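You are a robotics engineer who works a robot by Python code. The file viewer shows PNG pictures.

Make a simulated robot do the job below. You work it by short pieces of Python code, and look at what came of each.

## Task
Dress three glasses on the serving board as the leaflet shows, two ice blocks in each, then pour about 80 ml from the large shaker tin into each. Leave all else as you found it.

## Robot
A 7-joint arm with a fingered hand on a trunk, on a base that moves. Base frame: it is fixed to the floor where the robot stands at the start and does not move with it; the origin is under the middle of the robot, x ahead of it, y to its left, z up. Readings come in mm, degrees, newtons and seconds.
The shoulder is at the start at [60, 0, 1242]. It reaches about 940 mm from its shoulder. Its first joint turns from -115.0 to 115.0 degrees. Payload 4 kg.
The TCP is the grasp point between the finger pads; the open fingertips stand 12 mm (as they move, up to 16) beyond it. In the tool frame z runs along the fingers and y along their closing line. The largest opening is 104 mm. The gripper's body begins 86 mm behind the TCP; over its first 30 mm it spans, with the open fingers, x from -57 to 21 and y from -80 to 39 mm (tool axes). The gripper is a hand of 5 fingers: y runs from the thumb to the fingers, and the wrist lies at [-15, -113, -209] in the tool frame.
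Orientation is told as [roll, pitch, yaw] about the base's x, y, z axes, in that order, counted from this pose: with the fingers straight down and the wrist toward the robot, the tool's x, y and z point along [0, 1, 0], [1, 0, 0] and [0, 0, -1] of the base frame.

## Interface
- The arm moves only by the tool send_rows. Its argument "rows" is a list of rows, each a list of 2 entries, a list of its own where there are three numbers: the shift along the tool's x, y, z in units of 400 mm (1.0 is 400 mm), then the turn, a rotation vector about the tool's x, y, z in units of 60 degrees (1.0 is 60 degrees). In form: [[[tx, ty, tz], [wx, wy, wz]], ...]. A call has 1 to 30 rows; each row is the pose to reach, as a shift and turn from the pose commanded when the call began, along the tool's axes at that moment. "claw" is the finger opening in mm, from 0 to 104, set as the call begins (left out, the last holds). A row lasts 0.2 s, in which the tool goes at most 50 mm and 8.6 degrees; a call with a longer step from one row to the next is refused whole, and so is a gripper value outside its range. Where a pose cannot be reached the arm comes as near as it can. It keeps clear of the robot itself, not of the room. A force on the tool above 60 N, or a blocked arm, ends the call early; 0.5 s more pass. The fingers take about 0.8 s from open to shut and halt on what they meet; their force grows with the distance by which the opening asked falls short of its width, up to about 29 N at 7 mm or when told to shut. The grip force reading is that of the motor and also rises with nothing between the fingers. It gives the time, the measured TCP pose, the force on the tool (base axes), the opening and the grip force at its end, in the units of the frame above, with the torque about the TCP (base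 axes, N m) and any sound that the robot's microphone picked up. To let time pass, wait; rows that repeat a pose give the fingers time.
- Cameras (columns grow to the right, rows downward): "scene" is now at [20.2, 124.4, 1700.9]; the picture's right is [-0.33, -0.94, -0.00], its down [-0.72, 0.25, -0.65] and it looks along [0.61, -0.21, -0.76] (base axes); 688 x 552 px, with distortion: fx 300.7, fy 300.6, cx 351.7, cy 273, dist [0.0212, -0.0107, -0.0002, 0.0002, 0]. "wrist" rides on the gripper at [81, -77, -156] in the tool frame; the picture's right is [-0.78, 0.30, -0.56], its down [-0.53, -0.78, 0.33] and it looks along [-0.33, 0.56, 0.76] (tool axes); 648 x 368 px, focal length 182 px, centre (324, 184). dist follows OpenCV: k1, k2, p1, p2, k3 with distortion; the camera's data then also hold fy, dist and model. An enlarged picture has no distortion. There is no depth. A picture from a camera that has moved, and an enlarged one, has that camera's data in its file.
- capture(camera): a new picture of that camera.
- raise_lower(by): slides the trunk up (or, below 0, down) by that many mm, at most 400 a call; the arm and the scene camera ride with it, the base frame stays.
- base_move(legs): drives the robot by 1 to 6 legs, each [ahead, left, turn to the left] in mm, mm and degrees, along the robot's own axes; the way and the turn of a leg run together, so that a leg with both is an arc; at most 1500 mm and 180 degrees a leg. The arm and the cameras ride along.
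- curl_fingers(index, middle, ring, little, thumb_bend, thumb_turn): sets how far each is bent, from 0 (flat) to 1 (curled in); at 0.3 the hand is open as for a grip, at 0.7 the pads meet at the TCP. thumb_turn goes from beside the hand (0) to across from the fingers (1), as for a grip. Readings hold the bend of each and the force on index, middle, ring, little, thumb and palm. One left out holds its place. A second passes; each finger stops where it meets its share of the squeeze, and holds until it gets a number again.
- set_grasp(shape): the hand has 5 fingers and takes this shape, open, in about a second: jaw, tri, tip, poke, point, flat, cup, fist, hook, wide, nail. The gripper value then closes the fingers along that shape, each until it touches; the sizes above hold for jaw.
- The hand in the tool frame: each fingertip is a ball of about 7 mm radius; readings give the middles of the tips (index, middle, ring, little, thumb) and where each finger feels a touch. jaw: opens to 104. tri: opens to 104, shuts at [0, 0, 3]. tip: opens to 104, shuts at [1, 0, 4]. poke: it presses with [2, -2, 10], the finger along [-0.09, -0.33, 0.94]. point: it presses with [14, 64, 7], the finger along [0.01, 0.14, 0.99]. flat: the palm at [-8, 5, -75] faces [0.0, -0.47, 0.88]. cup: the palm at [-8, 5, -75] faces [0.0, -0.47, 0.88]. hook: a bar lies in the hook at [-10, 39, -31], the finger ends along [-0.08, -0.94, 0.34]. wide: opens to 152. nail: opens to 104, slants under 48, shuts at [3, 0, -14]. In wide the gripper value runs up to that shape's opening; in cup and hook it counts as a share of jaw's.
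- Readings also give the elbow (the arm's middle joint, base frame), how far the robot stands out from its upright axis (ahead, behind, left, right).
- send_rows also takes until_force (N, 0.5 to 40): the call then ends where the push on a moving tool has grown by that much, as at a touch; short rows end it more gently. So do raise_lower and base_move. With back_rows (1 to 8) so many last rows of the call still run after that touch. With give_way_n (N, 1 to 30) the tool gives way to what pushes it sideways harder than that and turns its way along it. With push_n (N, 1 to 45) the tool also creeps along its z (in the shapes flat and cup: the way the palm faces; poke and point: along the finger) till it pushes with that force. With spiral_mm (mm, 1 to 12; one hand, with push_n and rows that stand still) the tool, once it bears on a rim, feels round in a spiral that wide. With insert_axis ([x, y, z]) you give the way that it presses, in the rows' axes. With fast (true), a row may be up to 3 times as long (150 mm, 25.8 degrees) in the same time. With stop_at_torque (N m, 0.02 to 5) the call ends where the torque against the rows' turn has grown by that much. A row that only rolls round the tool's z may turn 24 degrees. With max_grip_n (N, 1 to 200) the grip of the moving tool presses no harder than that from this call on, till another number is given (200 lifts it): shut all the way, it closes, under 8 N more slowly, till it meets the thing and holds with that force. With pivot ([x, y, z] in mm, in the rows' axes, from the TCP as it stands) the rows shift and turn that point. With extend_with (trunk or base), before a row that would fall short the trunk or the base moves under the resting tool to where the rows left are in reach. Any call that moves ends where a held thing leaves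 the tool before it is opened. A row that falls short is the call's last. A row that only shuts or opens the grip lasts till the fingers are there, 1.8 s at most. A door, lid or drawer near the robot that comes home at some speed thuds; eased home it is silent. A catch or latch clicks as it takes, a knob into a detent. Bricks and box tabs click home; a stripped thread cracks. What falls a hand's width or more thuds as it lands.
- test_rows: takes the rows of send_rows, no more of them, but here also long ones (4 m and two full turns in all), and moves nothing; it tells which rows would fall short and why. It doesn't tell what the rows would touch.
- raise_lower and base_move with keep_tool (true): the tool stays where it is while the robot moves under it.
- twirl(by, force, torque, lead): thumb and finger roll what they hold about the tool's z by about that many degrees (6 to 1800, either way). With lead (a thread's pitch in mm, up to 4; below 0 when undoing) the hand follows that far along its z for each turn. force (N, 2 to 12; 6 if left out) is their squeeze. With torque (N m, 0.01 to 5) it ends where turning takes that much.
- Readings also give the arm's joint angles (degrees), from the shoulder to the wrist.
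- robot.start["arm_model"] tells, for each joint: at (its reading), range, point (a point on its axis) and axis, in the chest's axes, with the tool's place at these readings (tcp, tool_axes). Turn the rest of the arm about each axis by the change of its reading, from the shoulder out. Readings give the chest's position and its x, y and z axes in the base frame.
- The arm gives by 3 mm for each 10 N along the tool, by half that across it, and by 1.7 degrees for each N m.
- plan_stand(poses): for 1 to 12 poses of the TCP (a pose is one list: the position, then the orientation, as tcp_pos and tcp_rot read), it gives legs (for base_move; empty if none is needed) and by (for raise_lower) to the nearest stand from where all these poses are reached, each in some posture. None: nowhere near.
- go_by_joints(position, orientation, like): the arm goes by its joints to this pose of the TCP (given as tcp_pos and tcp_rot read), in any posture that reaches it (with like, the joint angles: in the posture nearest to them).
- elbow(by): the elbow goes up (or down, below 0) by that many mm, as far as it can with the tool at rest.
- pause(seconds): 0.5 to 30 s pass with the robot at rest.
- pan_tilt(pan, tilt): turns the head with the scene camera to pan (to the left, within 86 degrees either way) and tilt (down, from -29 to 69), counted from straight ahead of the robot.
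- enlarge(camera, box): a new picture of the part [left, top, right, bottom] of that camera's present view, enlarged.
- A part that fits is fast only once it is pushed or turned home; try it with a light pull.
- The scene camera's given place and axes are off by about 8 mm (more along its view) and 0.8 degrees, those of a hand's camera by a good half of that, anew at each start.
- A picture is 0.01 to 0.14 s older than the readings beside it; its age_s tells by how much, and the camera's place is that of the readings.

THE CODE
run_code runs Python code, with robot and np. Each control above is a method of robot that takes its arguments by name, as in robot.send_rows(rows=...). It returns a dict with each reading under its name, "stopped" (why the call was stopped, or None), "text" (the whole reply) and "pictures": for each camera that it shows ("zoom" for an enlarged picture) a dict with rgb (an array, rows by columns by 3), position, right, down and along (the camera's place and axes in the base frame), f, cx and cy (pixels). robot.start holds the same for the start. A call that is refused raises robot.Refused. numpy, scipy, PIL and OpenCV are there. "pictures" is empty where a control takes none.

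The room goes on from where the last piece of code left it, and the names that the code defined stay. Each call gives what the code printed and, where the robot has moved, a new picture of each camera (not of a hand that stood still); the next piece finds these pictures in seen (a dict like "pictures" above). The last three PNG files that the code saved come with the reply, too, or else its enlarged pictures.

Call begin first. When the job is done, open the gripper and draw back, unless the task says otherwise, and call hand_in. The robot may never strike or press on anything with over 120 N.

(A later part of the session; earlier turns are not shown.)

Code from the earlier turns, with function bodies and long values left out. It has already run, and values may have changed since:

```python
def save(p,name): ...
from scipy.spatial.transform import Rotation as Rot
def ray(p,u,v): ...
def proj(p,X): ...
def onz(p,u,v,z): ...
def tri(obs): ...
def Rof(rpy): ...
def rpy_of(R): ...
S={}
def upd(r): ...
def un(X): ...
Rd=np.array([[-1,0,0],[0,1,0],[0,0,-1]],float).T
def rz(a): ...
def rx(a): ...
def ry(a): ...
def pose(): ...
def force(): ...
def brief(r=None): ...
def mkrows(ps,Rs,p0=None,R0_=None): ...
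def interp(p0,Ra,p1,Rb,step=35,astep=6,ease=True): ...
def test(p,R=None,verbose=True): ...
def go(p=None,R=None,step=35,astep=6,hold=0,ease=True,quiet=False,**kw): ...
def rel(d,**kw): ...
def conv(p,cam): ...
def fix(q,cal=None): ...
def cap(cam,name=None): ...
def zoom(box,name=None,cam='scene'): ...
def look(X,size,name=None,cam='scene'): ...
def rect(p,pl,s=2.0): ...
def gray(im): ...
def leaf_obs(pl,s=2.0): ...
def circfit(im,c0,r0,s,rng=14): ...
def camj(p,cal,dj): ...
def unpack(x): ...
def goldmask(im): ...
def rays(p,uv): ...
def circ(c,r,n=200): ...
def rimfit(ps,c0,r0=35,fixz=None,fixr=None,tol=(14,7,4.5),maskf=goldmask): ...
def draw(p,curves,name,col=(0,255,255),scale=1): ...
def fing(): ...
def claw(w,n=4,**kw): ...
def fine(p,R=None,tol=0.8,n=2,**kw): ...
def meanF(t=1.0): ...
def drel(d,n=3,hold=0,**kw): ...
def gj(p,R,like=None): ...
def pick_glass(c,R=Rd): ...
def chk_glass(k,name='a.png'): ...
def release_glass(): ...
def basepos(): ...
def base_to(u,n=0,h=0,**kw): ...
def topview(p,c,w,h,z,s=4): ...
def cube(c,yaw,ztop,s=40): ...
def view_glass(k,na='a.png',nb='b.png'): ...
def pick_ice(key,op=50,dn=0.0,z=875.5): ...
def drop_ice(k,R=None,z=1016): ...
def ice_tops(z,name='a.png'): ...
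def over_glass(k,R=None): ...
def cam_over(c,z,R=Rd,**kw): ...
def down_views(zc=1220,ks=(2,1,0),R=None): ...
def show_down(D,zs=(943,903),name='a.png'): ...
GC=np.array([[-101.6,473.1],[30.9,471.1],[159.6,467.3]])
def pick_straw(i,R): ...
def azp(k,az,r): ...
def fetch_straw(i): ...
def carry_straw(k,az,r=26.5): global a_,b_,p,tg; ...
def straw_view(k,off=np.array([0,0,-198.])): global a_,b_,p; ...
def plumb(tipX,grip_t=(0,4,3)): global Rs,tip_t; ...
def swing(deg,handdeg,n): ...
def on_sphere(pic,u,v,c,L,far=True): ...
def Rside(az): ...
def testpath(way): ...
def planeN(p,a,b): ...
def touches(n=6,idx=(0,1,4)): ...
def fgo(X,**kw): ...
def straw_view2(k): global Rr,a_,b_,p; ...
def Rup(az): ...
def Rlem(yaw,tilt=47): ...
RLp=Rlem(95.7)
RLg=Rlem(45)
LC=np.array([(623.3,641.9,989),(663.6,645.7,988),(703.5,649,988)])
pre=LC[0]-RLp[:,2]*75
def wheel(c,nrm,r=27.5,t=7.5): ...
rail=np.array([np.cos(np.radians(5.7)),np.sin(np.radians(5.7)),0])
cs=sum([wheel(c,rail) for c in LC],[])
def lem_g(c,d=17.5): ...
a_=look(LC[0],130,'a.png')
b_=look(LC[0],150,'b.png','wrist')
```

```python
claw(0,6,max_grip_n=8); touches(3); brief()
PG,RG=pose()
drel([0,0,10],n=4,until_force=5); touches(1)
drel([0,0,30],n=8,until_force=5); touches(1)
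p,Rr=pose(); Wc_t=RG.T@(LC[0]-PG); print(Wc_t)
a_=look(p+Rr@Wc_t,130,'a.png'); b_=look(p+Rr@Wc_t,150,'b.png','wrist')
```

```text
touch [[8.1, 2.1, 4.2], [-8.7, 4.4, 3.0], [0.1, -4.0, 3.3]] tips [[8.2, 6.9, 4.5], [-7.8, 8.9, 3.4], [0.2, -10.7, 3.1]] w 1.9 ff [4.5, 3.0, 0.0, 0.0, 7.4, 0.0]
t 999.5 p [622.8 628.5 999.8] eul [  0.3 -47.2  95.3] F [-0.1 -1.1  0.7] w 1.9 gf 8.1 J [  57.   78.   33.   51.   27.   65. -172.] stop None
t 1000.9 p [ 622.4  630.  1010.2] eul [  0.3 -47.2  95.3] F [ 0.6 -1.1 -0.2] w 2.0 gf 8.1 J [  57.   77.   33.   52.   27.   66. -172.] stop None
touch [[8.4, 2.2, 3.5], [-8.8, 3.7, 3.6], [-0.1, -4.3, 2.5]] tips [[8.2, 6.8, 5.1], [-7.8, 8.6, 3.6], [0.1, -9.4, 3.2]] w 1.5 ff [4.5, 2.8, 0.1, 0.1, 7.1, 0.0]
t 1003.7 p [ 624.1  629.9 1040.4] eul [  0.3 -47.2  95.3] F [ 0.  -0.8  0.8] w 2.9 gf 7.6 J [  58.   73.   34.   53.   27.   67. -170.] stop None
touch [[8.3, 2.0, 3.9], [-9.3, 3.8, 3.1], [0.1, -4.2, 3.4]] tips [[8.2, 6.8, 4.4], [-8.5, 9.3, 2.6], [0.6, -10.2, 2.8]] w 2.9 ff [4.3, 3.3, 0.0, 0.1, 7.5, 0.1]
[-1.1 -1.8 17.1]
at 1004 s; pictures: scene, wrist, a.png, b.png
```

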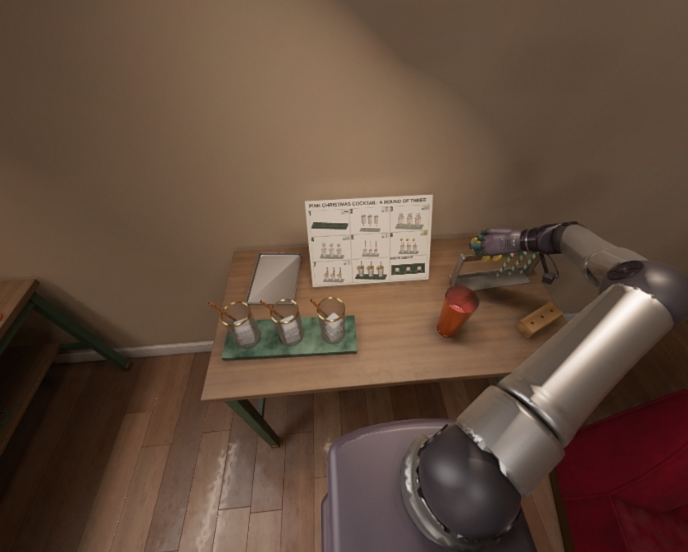

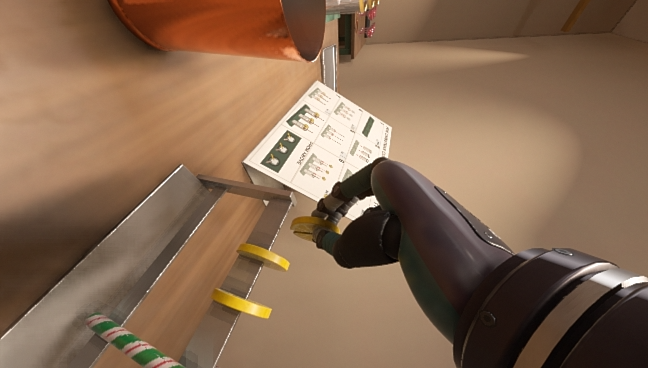

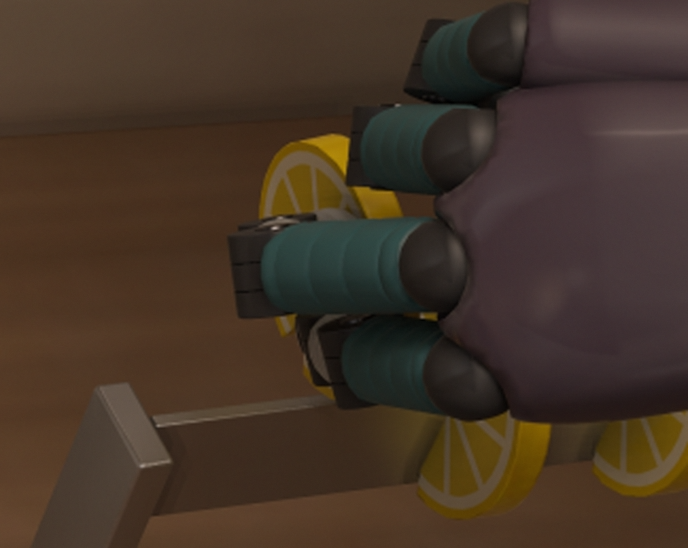

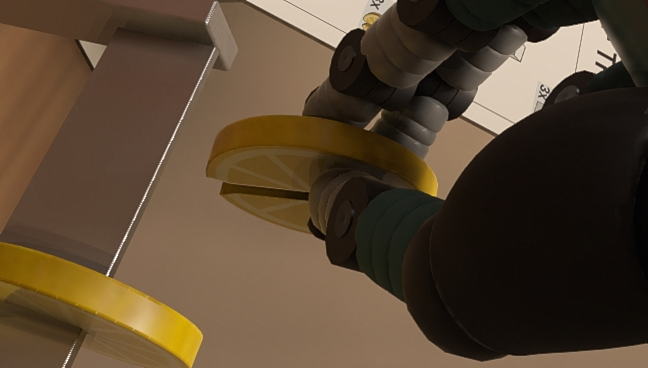

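```python
go([620,590,1150],RLp,step=20)
cpos=cap('scene')['position']; print(cpos)
def minrot(a,b):
    a=np.array(a,float)/np.linalg.norm(a); b=np.array(b,float)/np.linalg.norm(b); ax=np.cross(a,b); s=np.linalg.norm(ax)
    return Rot.from_rotvec(ax/(s+1e-12)*np.arctan2(s,a@b)).as_matrix()
PS=np.array([60,400,1330.]); RS=minrot(RLg[:,1],PS-cpos)@RLg; print(RS.round(2))
testpath([([400,480,1250],Rlem(70)),(PS,RS)])
go([400,480,1250],Rlem(70),step=30); go(PS,RS,step=30)
p,Rr=pose(); a_=look(p+Rr@Wc_t,110,'a.png')
```

```text
t 1006.5 p [ 617.6  589.  1151.5] eul [ -0.1 -46.6  96. ] F [ 0.1 -0.4 -0.1] w 2.5 gf 8.1 J [  64.   59.   37.   63.   28.   70. -165.] stop None
[ 176.9    8.8 1704. ]
[[-0.3 -0.2  0.9]
 [-0.7  0.7 -0.1]
 [-0.6 -0.7 -0.4]]
7 every row is in reach
fingertips at the last pose, as now bent (base frame): [[310.0, 260.0, 1316.0], [323.0, 266.0, 1325.0], [288.0, 309.0, 1371.0], [292.0, 316.0, 1382.0], [310.0, 252.0, 1333.0]]
t 1009.8 p [ 401.3  480.5 1247. ] eul [  0.  -46.9  70. ] F [-0.9  0.3  0. ] w 2.5 gf 8.0 J [  88.    5.   63.  123.   74.   39. -168.] stop None
  !! off by 3.3 0.1
t 1016.1 p [  59.9  401.2 1331.2] eul [-60.1 -39.1  64.1] F [0.  0.1 0.2] w 2.6 gf 8.0 J [-29.  36.  43.  68. -60. 111.   8.] stop None
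at 1016 s; pictures: scene, wrist, a.png
```

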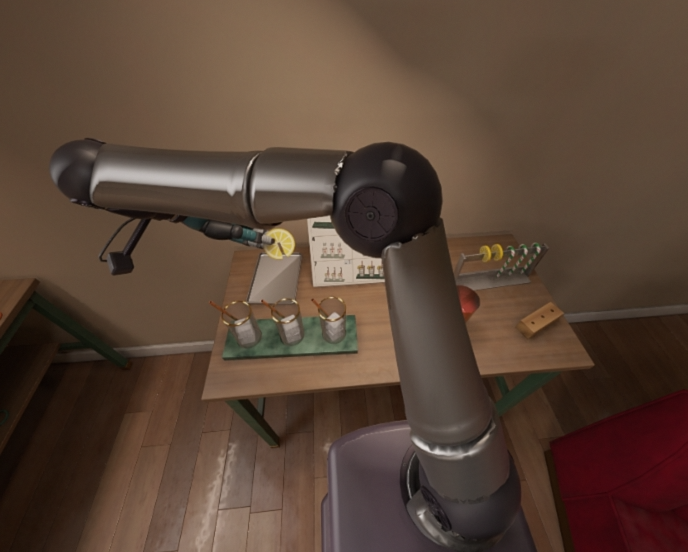

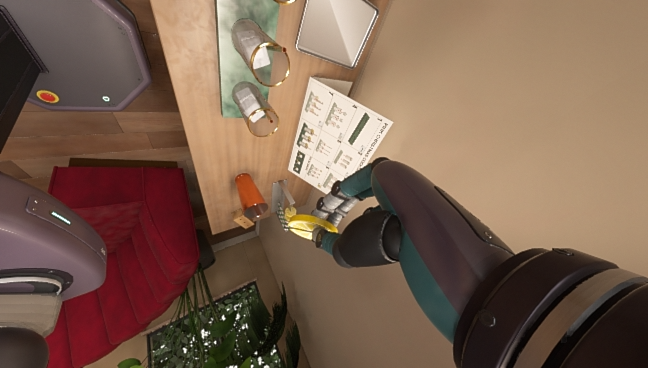

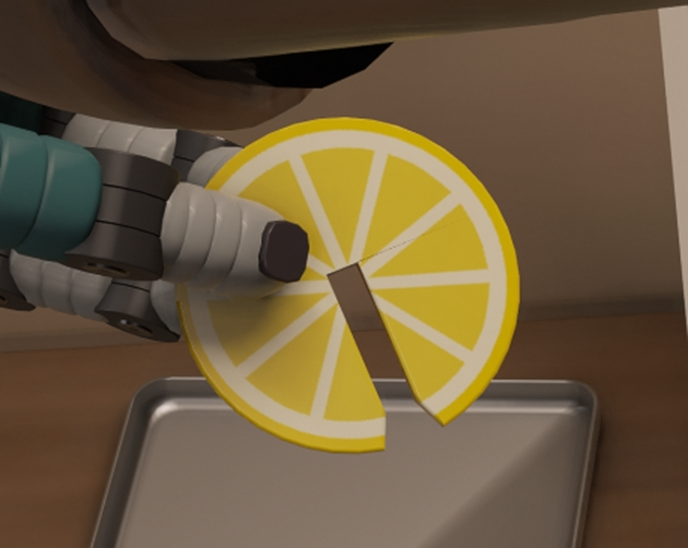

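```python
def on_tool_y(pic,u,v,y,p,Rr):
    o,d=ray(pic,u,v); o=Rr.T@(o-p); d=Rr.T@d; return o+d*(y-o[1])/d[1]
P_=[on_tool_y(a_,u,v,-4.5,p,Rr) for u,v in [(326,275),(359,263),(384,410),(414,397),(384,450),(444,427),(348,285)]]
print(np.array(P_).round(1))
top_t=(P_[0]+P_[1])/2; neck=(P_[2]+P_[3])/2; mouth=(P_[4]+P_[5])/2
print('w',np.linalg.norm(P_[0]-P_[1]),np.linalg.norm(P_[2]-P_[3]),np.linalg.norm(P_[4]-P_[5]),'len',np.linalg.norm(mouth-top_t))
ds=(mouth-top_t)/np.linalg.norm(mouth-top_t); print('slit angle',np.degrees(np.arctan2(ds[0],ds[2])),'centre',P_[6], 'expected',Wc_t)
b_=look(p+Rr@Wc_t,120,None,'wrist')
w_=[p+(Rr@(c+0).T).T for c in wheel(P_[6]*[1,0,1]+[0,-1,0],[0,1,0.001],27.5,7)]
draw(b_,w_+[np.array([p+Rr@P_[i] for i in (4,2,0,1,3,5)])],'b.png')
```

```text
[[ 0.3 -4.5 14.5]
 [-3.  -4.5 18.9]
 [18.7 -4.5 29.1]
 [15.3 -4.5 33.1]
 [24.9 -4.5 30.8]
 [18.6 -4.5 39. ]
 [ 0.9 -4.5 18.2]]
w 5.548311110289498 5.218858071847076 10.269748260338474 len 29.405671034182877
slit angle 51.78137436860232 centre [ 0.9 -4.5 18.2] expected [-1.1 -1.8 17.1]
at 1016 s; pictures: b.png
```

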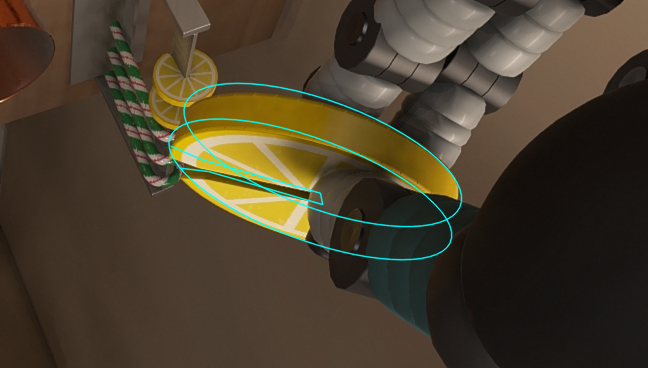

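```python
def lem_frame(ang,slope,az=-135):
    nW=np.array([slope,1,0.]); nW/=np.linalg.norm(nW)
    dW=np.array([np.sin(np.radians(ang)),0,np.cos(np.radians(ang))]); dW-=nW*(nW@dW); dW/=np.linalg.norm(dW)
    Bt=np.c_[nW,dW,np.cross(nW,dW)]
    a=np.radians(az-90); nT=np.array([np.cos(a),np.sin(a),0]); dT=np.array([0,0,-1.])
    return np.c_[nT,dT,np.cross(nT,dT)]@Bt.T
RW=lem_frame(51.8,0.10); print(RW.round(2)); print(RLg.round(2))
m_t=np.array([21.7,-3.2,34.9]); s_t=np.array([-1.4,-0.9,16.7])
def wgo(X,**kw): return go(np.array(X,float)-RW@m_t,RW,**kw)
k=0
testpath([(np.array([*azp(k,-135,37),1130])-RW@m_t,RW),(np.array([*azp(k,-135,37),970])-RW@m_t,RW)])
wgo([*azp(k,-135,50),1130],step=25); print(S['elbow'])
wgo([*azp(k,-135,50),1050],step=15)
wgo([*azp(k,-135,37),1018],step=8,hold=1)
def lem_view(k,size=130):
    global p,Rr,a_,b_
    p,Rr=pose(); M=p+Rr@m_t; T=p+Rr@s_t
    a_=look(M,size,None); b_=look(M,size,None,'wrist')
    cs=[np.array([M,T]),circ([*GC[k],1001],37),np.array([[*azp(k,-135,37),1001]])]
    draw(a_,cs,'a.png'); draw(b_,cs,'b.png')
    print('mouth r',np.linalg.norm(M[:2]-GC[k]).round(1),'z',M[2].round(1))
lem_view(k)
```

```text
[[-0.5 -0.7  0.6]
 [-0.4  0.8  0.6]
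 [-0.8  0.1 -0.6]]
[[-0.5 -0.7  0.5]
 [-0.5  0.7  0.5]
 [-0.7  0.  -0.7]]
5 every row is in reach
fingertips at the last pose, as now bent (base frame): [[183.0, 427.0, 999.0], [194.0, 427.0, 1014.0], [150.0, 411.0, 1067.0], [153.0, 408.0, 1080.0], [188.0, 410.0, 1005.0]]
t 1020.0 p [-147.2  428.8 1166.5] eul [  7.2 -51.2  35.8] F [-0.   0.8 -1.2] w 1.9 gf 8.0 J [-50.  49.  31.  80. -94.  76.  57.] stop None
[228.1, 81.8, 1481.5]
t 1022.0 p [-147.2  427.8 1089.1] eul [  7.2 -51.2  35.8] F [-0.6  0.1  0.8] w 1.9 gf 8.4 J [-51.  57.  29.  80. -99.  75.  66.] stop None
t 1023.9 p [-137.7  439.4 1057.4] eul [  7.2 -51.2  35.7] F [ 0.  -0.4 -0.6] w 1.9 gf 7.6 J [ -51.   60.   27.   80. -101.   73.   69.] stop None
mouth r 35.7 z 1018.5
at 1024 s; pictures: scene, wrist, a.png, b.png
```

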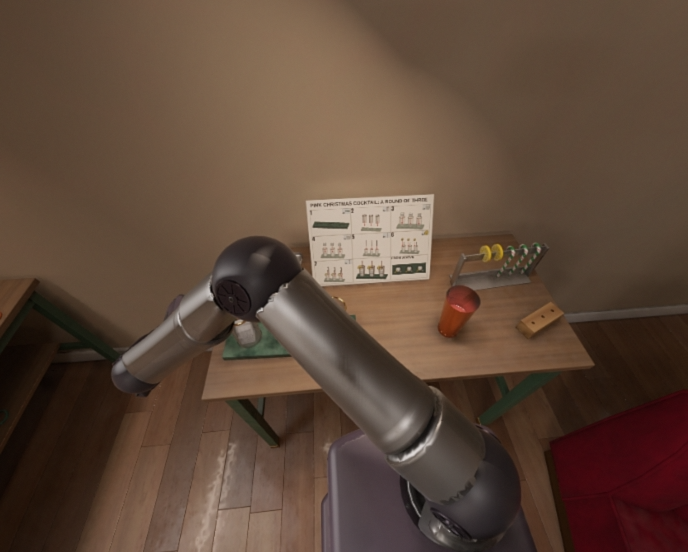

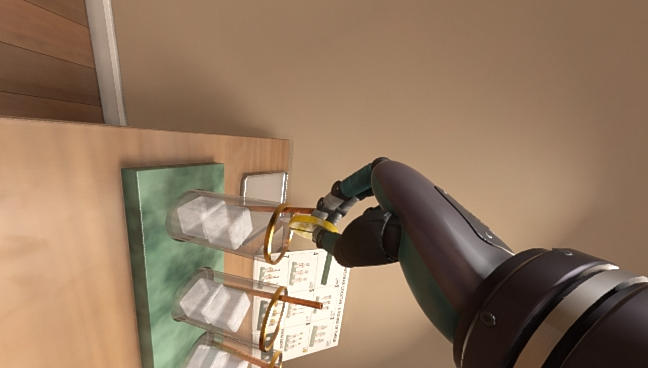

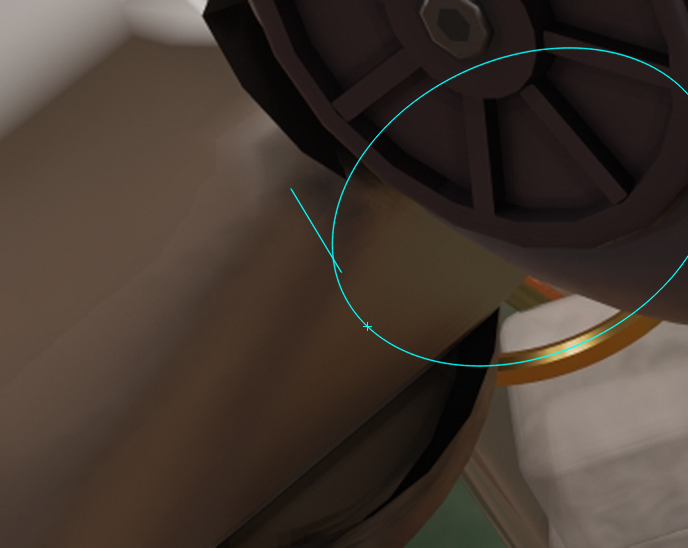

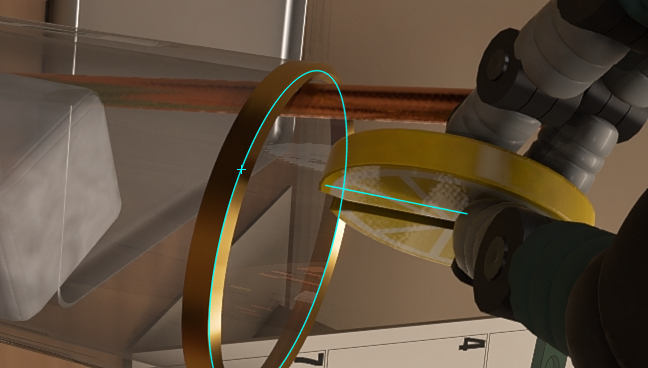

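```python
r=upd(robot.elbow(by=-110)); brief(); print(S['elbow'],r['text'][-300:])
lem_view(k)
```

```text
t 1025.5 p [-137.7  439.1 1057.5] eul [  7.1 -51.5  36. ] F [ 0.6  0.2 -0.2] w 1.9 gf 8.1 J [ -32.   79.   65.   80. -132.   96.   57.] stop None
[328.8, 155.0, 1323.2] .0, 1323.2]
trunk travel left (down, up): [-835.0, 155.0]
robot x, y, heading: [227.8, -227.9, 48.6]
stands out: [487.0, 276.0, 549.0, 276.0]
chest position: [228.7, -224.5, 1254.0]
chest axes: [[0.663, 0.7486, -0.0014], [-0.7487, 0.663, -0.0023], [-0.0007, 0.0026, 1.0]]
head pan, tilt: [-5.1, 50.0]
mouth r 35.6 z 1018.7
at 1025 s; pictures: scene, wrist, a.png, b.png
```

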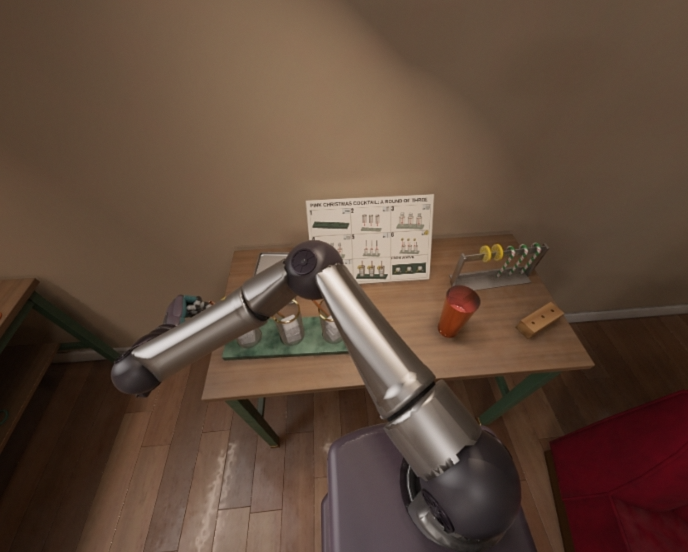

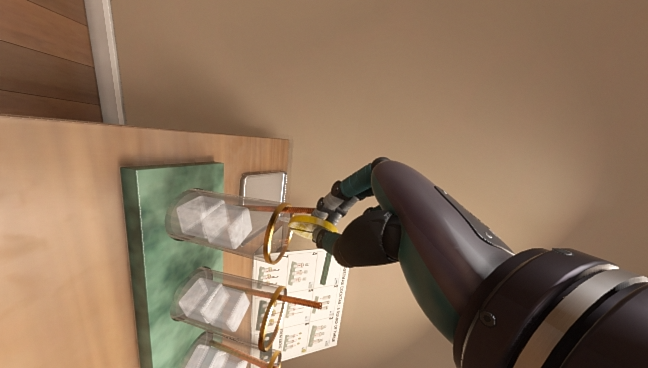

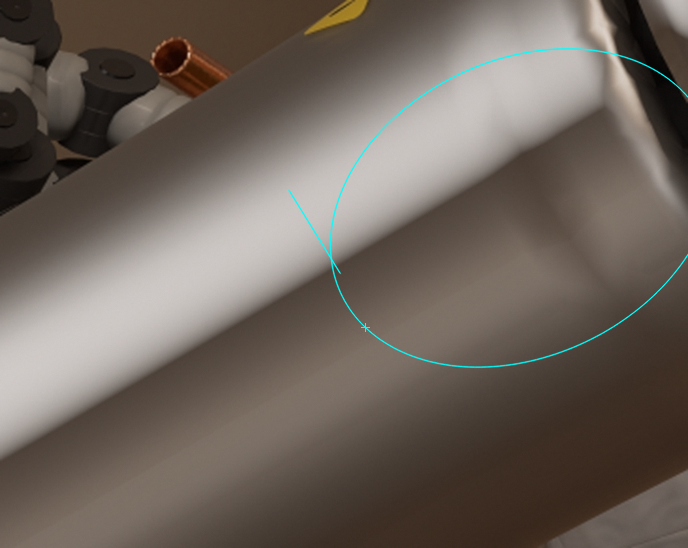

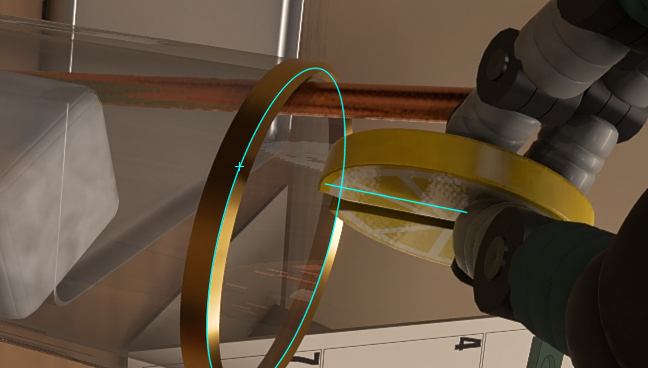

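```python
r=upd(robot.elbow(by=-90)); brief(); print(un(S['elbow']))
lem_view(k)
```

```text
t 1026.8 p [-137.6  438.8 1057.7] eul [  7.1 -51.5  36.1] F [ 0.2  0.6 -0.6] w 1.9 gf 7.9 J [ -28.   93.   84.   80. -152.  106.   45.] stop None
[ 161.4  351.2 1232.2]
mouth r 35.8 z 1018.9
at 1027 s; pictures: scene, wrist, a.png, b.png
```

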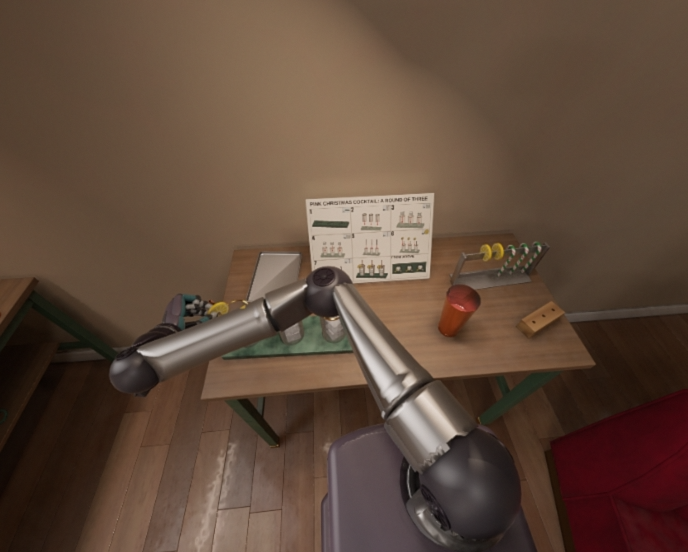

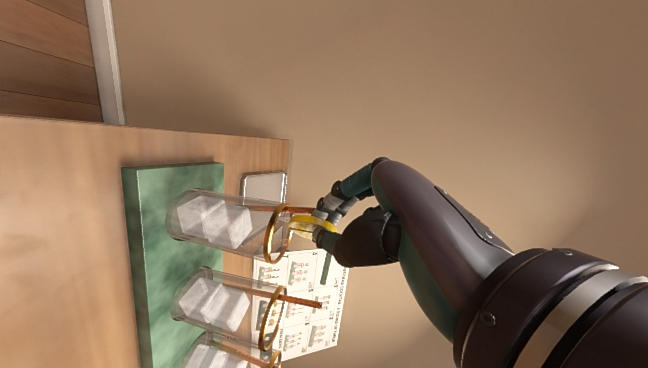

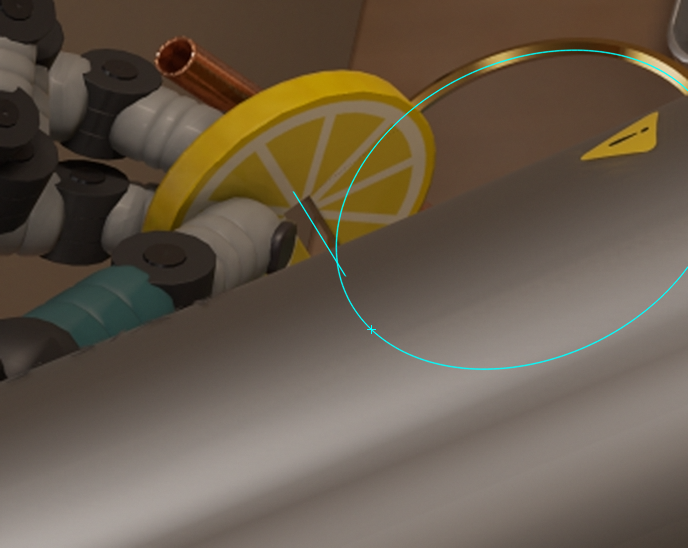

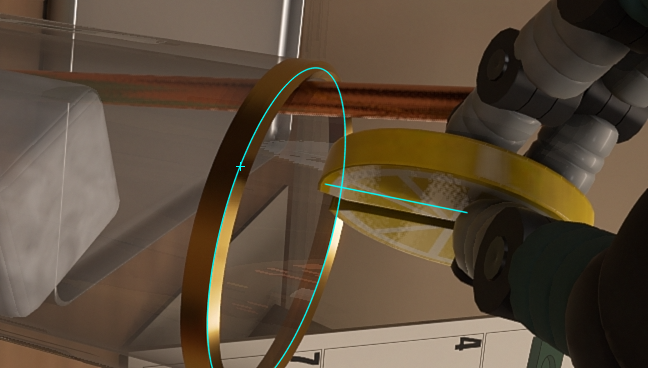

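```python
r=upd(robot.elbow(by=150)); brief()
p,Rr=pose(); M=p+Rr@m_t; dd=np.r_[azp(k,-135,37)-M[:2],1004-M[2]]; print(dd)
drel(dd,n=5,hold=1); F0=meanF(1); 
p,Rr=pose(); M=p+Rr@m_t; print('mouth r',np.linalg.norm(M[:2]-GC[k]).round(1),'z',M[2].round(1))
dd=np.r_[azp(k,-135,37)-M[:2],992-M[2]]
drel(dd,n=8,hold=1,until_force=3); print('dF',meanF(1)-F0)
lem_view(k)
```

```text
t 1027.9 p [-137.7  438.9 1057.6] eul [  7.1 -51.6  36. ] F [ 0.8 -0.3  0.3] w 1.9 gf 7.9 J [ -29.   91.   78.   80. -148.  103.   50.] stop None
[ -0.7  -1.  -14.8]
t 1029.4 p [-139.2  438.  1044.1] eul [  7.1 -51.5  36.1] F [ 0.2  0.3 -0.5] w 3.6 gf 8.0 J [ -29.   92.   77.   79. -148.  102.   51.] stop None
mouth r 37.2 z 1005.3
t 1032.6 p [-139.7  436.7 1029.8] eul [  7.1 -51.6  36.1] F [0.9 0.8 0.8] w 2.5 gf 8.3 J [ -29.   93.   76.   78. -149.  102.   52.] stop None
dF [0.5 0.6 0.4]
mouth r 38.5 z 991.2
at 1034 s; pictures: scene, wrist, a.png, b.png
```

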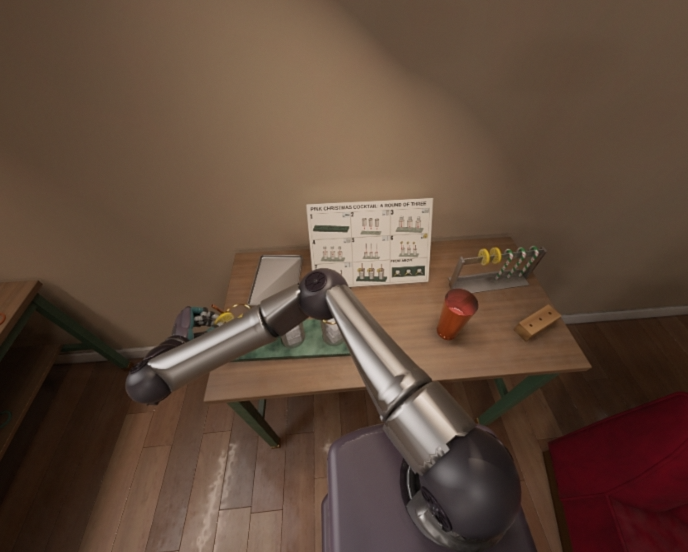

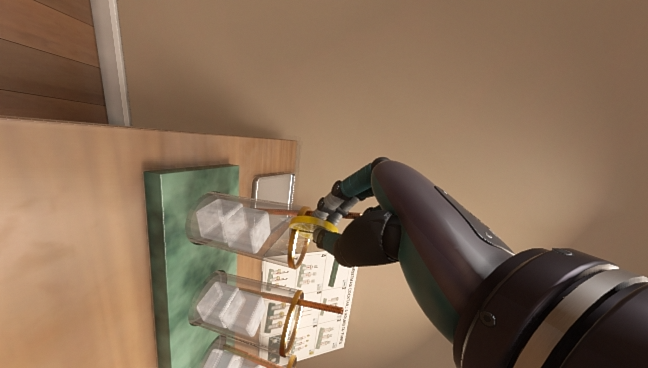

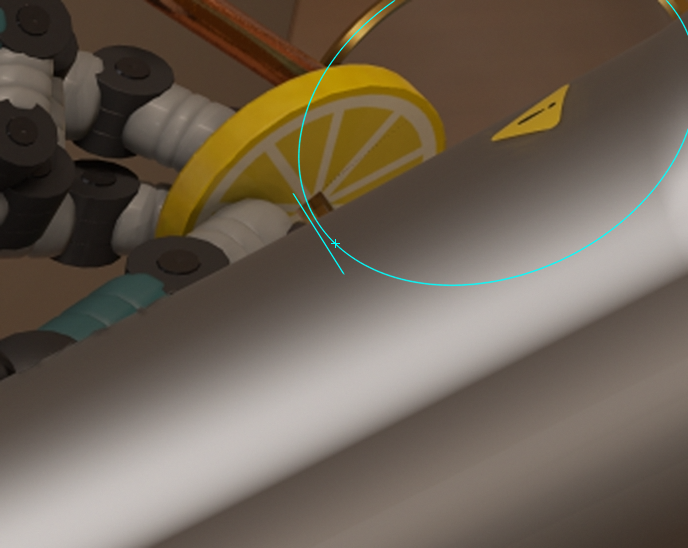

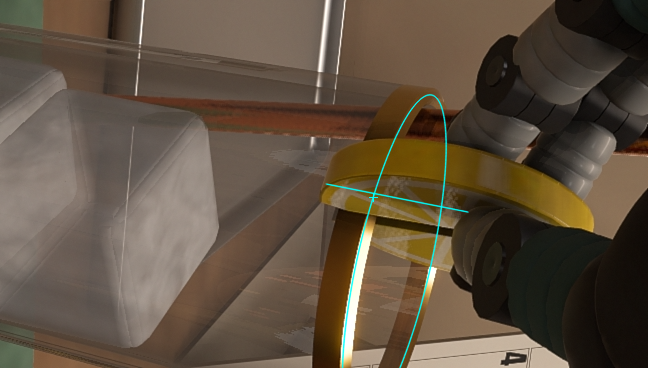

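```python
drel([1.1,1.1,-1],n=2,hold=1); print('dF',meanF(1)-F0)
drel([0,0,-15],n=10,hold=1,until_force=2.5); print('dF',meanF(1)-F0)
lem_view(k); touches(1)
```

```text
t 1034.5 p [-137.5  437.4 1028.7] eul [  7.1 -51.6  36.1] F [ 0.1 -0.4  0.5] w 2.4 gf 7.6 J [ -29.   93.   76.   79. -149.  102.   52.] stop None
dF [-0.1 -0.2  0.2]
t 1037.9 p [-137.4  438.8 1014.4] eul [  7.1 -51.6  36.1] F [ 0.4 -0.4  0.2] w 2.3 gf 8.5 J [ -30.   94.   74.   78. -149.  100.   53.] stop None
dF [-0.1 -0.1  0.2]
mouth r 36.5 z 975.9
touch [[8.1, 2.4, 4.4], [-8.5, 3.7, 3.7], [-0.1, -4.1, 3.4]] tips [[9.2, 7.3, 4.1], [-8.8, 9.4, 4.4], [-1.1, -10.0, 2.6]] w 2.3 ff [4.3, 3.2, 0.0, 0.1, 7.5, 0.0]
at 1039 s; pictures: scene, wrist, a.png, b.png
```

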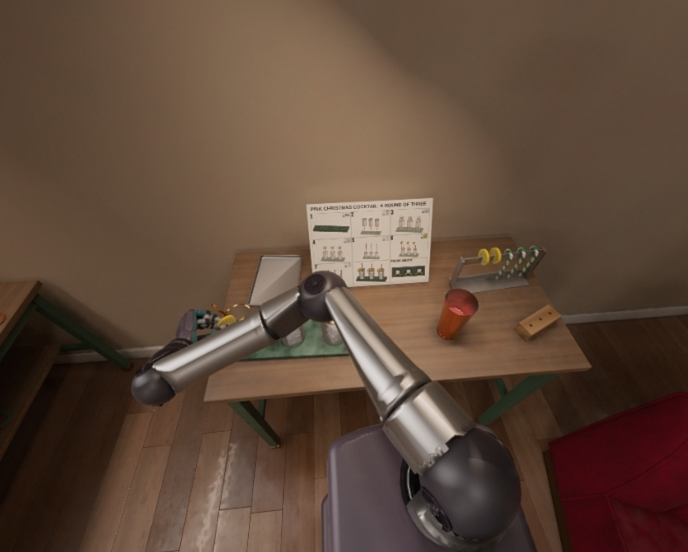

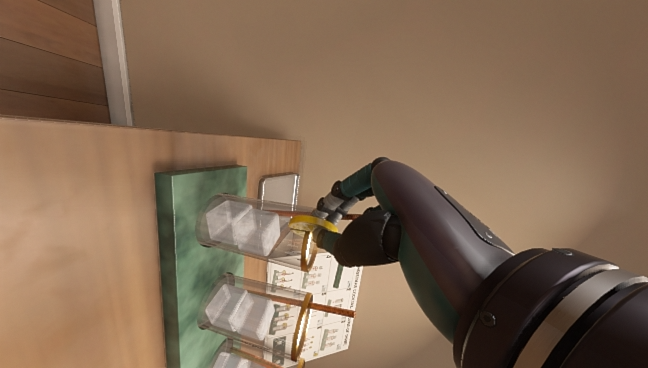

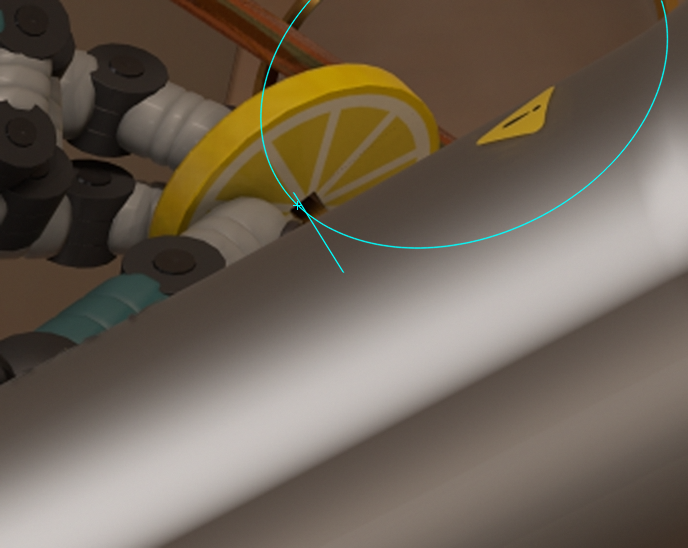

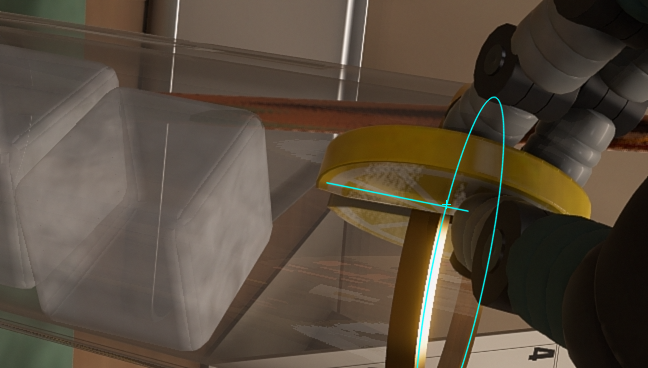

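```python
drel([0,0,-3],n=3,hold=1); dF=meanF(1)-F0; print('dF',dF)
for i in range(3):
    if dF[2]>0.8: break
    drel([0,0,-1.2],n=2,hold=1); dF=meanF(1)-F0; print('dF',dF)
lem_view(k)
```

```text
t 1040.6 p [-138.1  438.7 1010.6] eul [  7.1 -51.6  36.1] F [ 0.6 -0.4 -0.9] w 2.5 gf 7.7 J [ -30.   94.   74.   78. -149.  100.   53.] stop None
dF [0.2 0.2 0.2]
t 1042.5 p [-138.3  438.6 1010.2] eul [  7.1 -51.6  36.1] F [ 0.2 -0.6  0.5] w 2.7 gf 8.1 J [ -30.   94.   74.   78. -149.  100.   54.] stop None
dF [-0.1 -0.2  1.3]
mouth r 36.7 z 971.6
at 1043 s; pictures: scene, wrist, a.png, b.png
```

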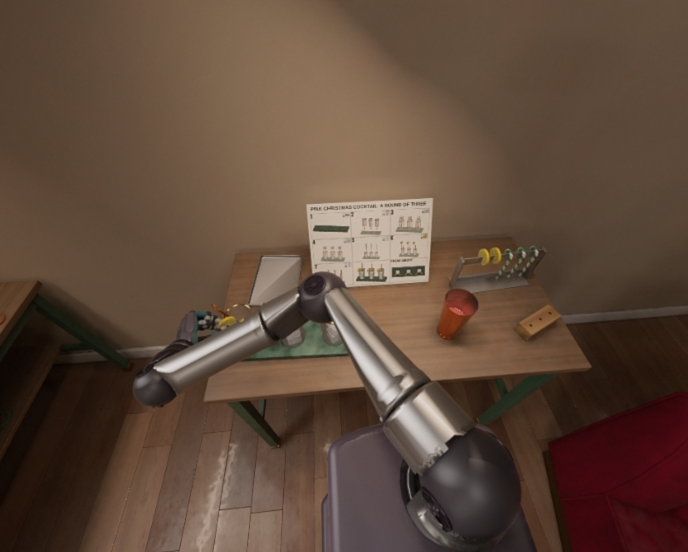

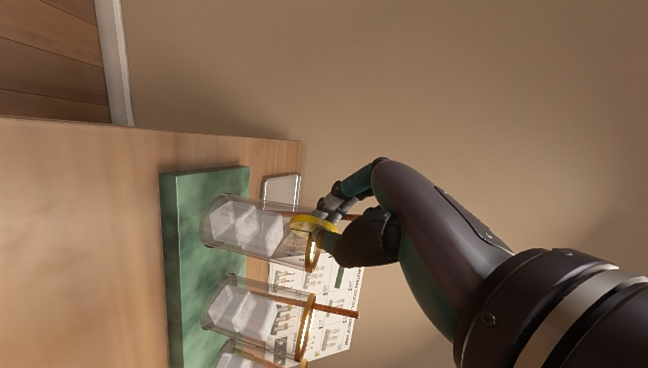

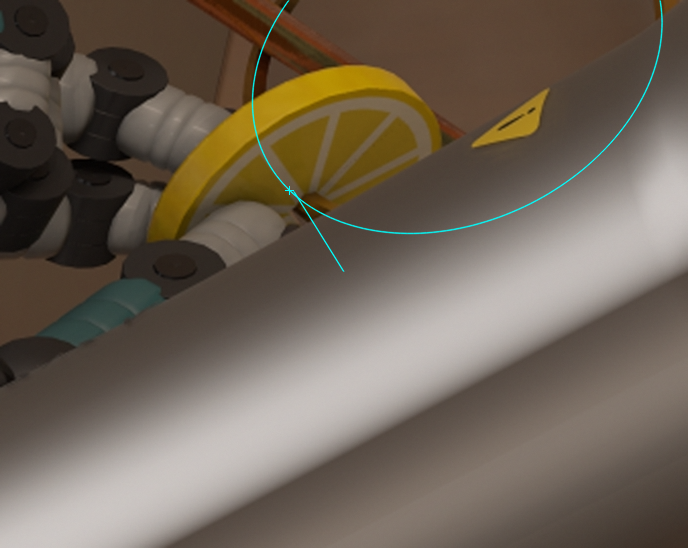

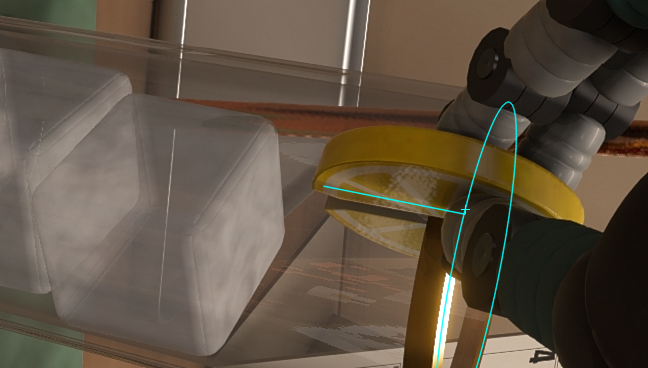

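```python
claw(20,5); fing(); look([*azp(k,-135,37),1000],130,'c.png','wrist')
drel(-RW[:,2]*25,n=6); drel(-RW[:,2]*40+[0,0,20],n=6)
look([*azp(k,-135,37),1000],200,'b.png','wrist'); look([*azp(k,-135,20),1000],160,'a.png')
```

```text
{'gripper_width': 20.6, 'finger_force': 0.1, 'shape': 'tri', 'bend': [0.62, 0.62, 0.95, 0.96, 0.62, 1.0], 'finger forces': [0.1, 0.0, 0.1, 0.0, 0.0, 0.1], 'fingertips': [[8.7, 17.3, 3.7], [-8.2, 16.7, 4.3], [-24.9, -6.2, -54.6], [-37.7, -8.3, -62.3], [-0.5, -17.9, 3.4]]}
t 1046.8 p [-151.9  424.3 1025.4] eul [  7.1 -51.6  36.1] F [ 0.4  1.  -0.6] w 20.6 gf 0.1 J [ -32.   93.   75.   76. -147.  102.   53.] stop None
t 1048.6 p [-171.3  403.  1069.5] eul [  7.1 -51.6  36.1] F [-0.1  0.1 -0.2] w 20.6 gf 0.1 J [ -38.   83.   69.   75. -135.  100.   56.] stop None
at 1049 s; pictures: scene, wrist, c.png, b.png, a.png
```

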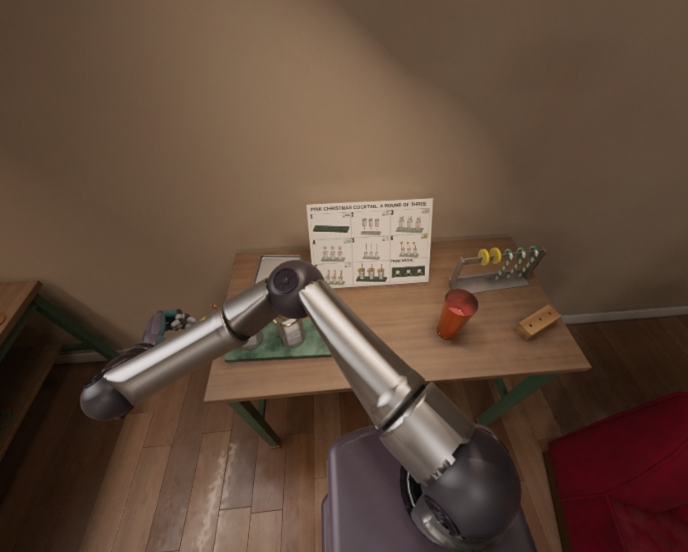

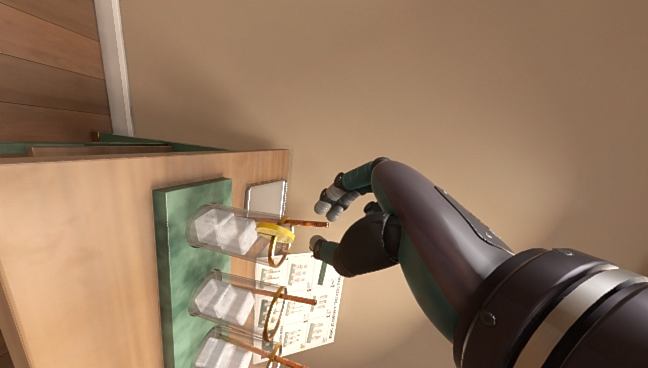

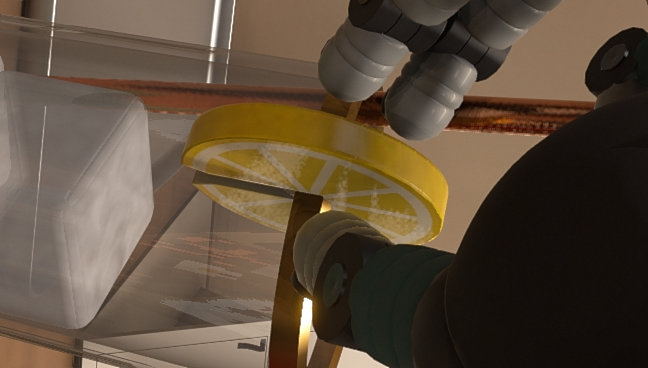

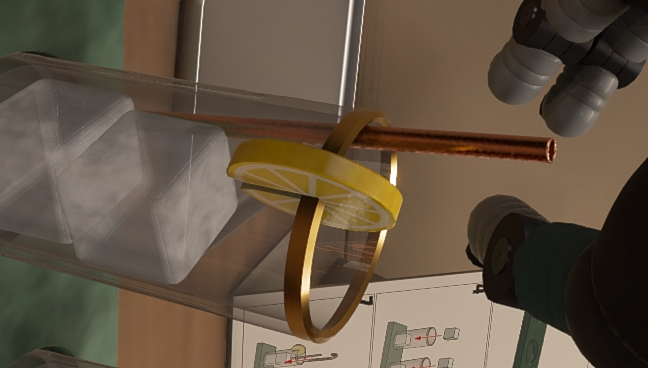

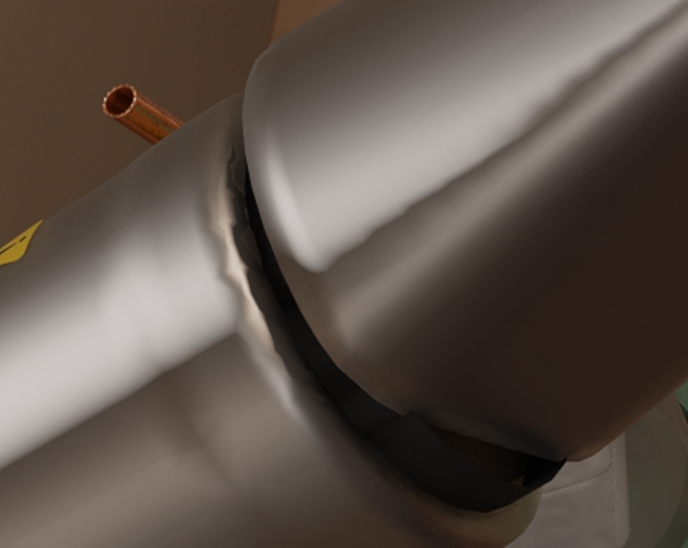

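```python
go([-150,390,1220],RLg,step=30)
r=upd(robot.elbow(by=200)); brief(); print(un(S['elbow']))
testpath([([400,480,1250],Rlem(70)),([660,540,1180],RLp),(lem_g(LC[1],75),RLp),(lem_g(LC[1]),RLp)])
go([400,480,1250],Rlem(70),step=40); print(un(S['elbow']))
look([30,470,980],420,'c.png')
go([660,540,1180],RLp,step=35); print(un(S['elbow']))
go(lem_g(LC[1],75)+[0,0,15],RLp,step=25)
a_=look(LC[1],170,None); b_=look(LC[1],200,None,'wrist')
cs=sum([wheel(c,rail) for c in LC[1:]],[])
draw(a_,cs,'a.png'); draw(b_,cs,'b.png')
```

```text
t 1050.8 p [-151.   388.3 1221.6] eul [  0.3 -47.2  44.6] F [ 0.5 -0.5 -0.2] w 20.6 gf 0.0 J [ -31.   63.   76.   81. -116.   99.   46.] stop None
t 1052.9 p [-150.9  387.9 1222. ] eul [  0.3 -47.2  44.6] F [-0.2  0.6 -0.8] w 20.6 gf 0.0 J [-62.  38.  15.  82. -75.  65.  49.] stop None
[ 129.1  142.4 1541.4]
11 every row is in reach
fingertips at the last pose, as now bent (base frame): [[899.0, 42.0, 987.0], [906.0, 51.0, 999.0], [907.0, 12.0, 1052.0], [910.0, 13.0, 1066.0], [931.0, 26.0, 994.0]]
t 1058.6 p [ 399.9  479.4 1248.2] eul [  0.  -46.5  69.9] F [-0.5  0.5  0.1] w 20.6 gf 0.1 J [ 96.  65. 106. 124. -69.  31. -50.] stop None
[ 638.     8.3 1417.5]
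t 1061.8 p [ 660.8  542.  1179.4] eul [ -0.1 -47.   95.9] F [ 0.3  0.3 -1.2] w 20.6 gf 0.0 J [  81.   94.  108.   63.  -48.   83. -129.] stop None
[ 668.7   93.7 1246.3]
t 1063.9 p [ 666.7  590.5 1054.9] eul [ -0.1 -47.   95.9] F [-0.1 -0.1 -0.3] w 20.6 gf 0.1 J [  73.  102.  103.   51.  -52.   79. -141.] stop None
at 1064 s; pictures: scene, wrist, c.png, a.png, b.png
```

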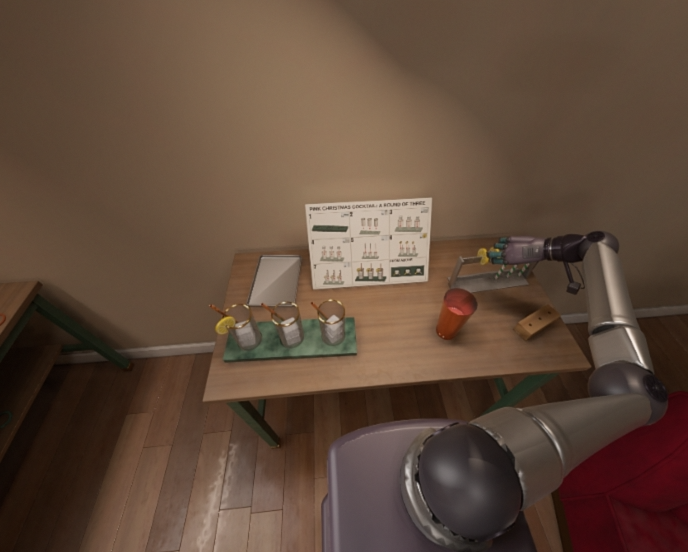

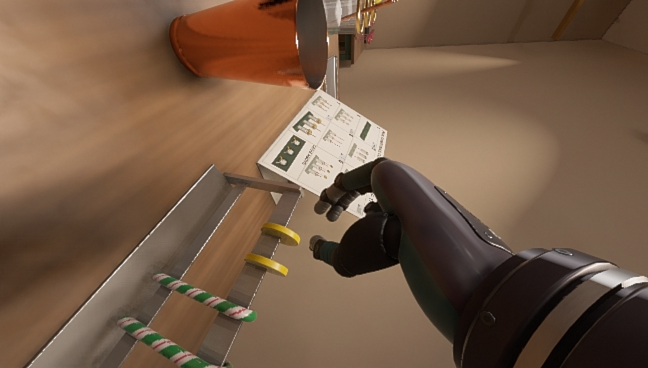

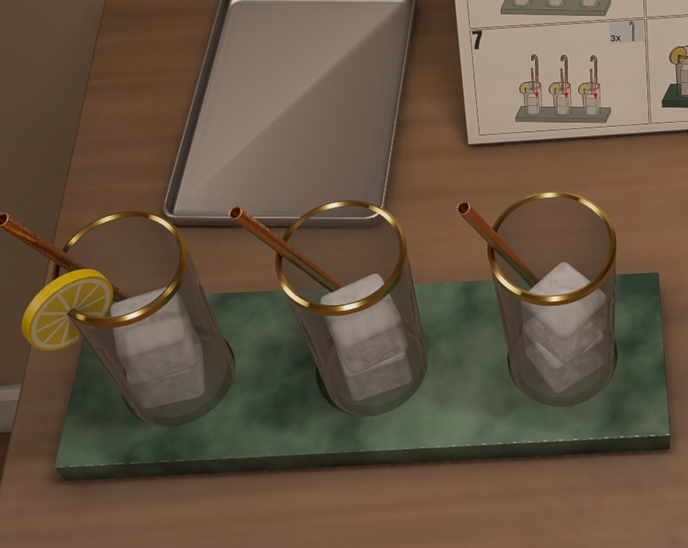

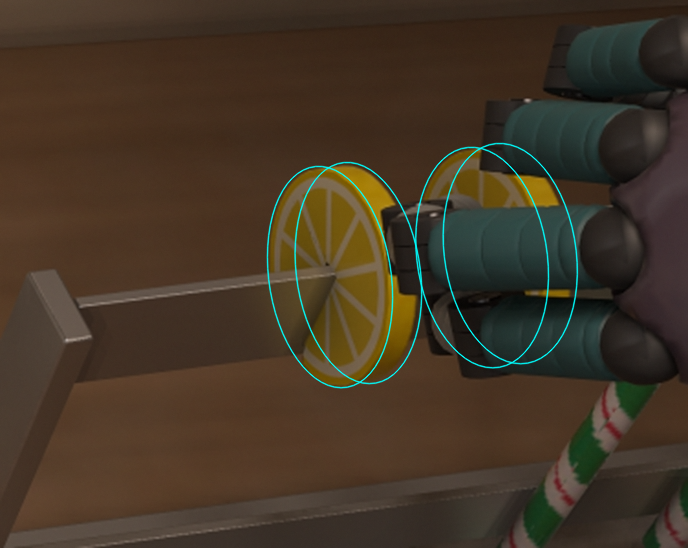

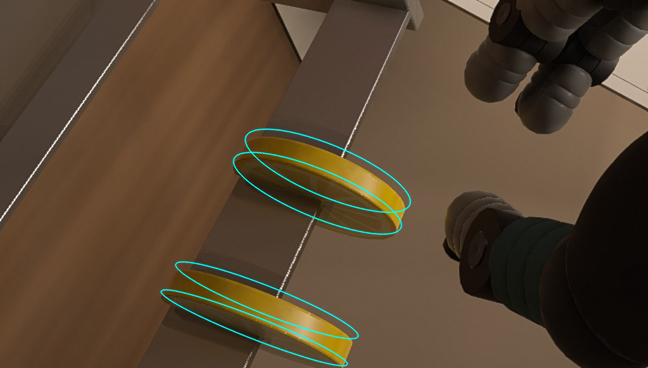

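```python
def pick_lemon(c):
    global PG,RG,Wc_t
    go(lem_g(c,50),RLp,step=15)
    fine(lem_g(c),RLp,step=8)
    claw(0,6,max_grip_n=8); touches(2)
    PG,RG=pose(); Wc_t=RG.T@(np.array(c)-PG); print(Wc_t)
    drel([0,0,10],n=4,until_force=5)
    if not S['stopped']: drel([0,0,30],n=8,until_force=5)
    touches(1)
    p,Rr=pose(); look(p+Rr@Wc_t,150,'b.png','wrist')
pick_lemon(LC[1]+[1,0,0])
```

```text
t 1065.4 p [ 666.1  611.3 1022.5] eul [  0.  -47.   95.8] F [-0.7  0.   0. ] w 20.6 gf 0.1 J [  69.  104.  102.   44.  -52.   79. -145.] stop None
t 1068.2 p [ 662.3  632.7 1001.4] eul [ -0.1 -47.   95.9] F [0. 0. 0.] w 20.6 gf 0.1 J [  64.  104.  102.   37.  -51.   79. -149.] stop None
touch [[8.9, 3.0, 3.2], [-8.0, 2.2, 4.0], [-0.2, -4.6, 2.6]] tips [[9.1, 7.9, 3.9], [-8.1, 7.0, 4.3], [0.3, -9.8, 2.3]] w 3.5 ff [3.2, 4.3, 0.0, 0.0, 7.5, 0.0]
[ 1.1 -3.4 18.3]
t 1072.6 p [ 664.   631.1 1010.7] eul [ -0.1 -47.   95.9] F [-0.3  0.2 -1.1] w 4.0 gf 7.8 J [  64.  103.  102.   38.  -51.   79. -148.] stop None
t 1074.7 p [ 664.6  631.2 1039.3] eul [ -0.1 -47.   95.9] F [ 1.   0.6 -0.3] w 4.1 gf 7.8 J [  65.  102.  104.   39.  -52.   80. -145.] stop None
touch [[8.9, 2.3, 2.2], [-8.3, 1.8, 4.8], [-1.1, -5.1, 3.0]] tips [[9.1, 7.9, 3.9], [-8.1, 7.0, 4.3], [-0.2, -10.8, 1.8]] w 4.1 ff [3.2, 4.5, 0.1, 0.0, 7.6, 0.0]
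at 1075 s; pictures: scene, wrist, b.png
```

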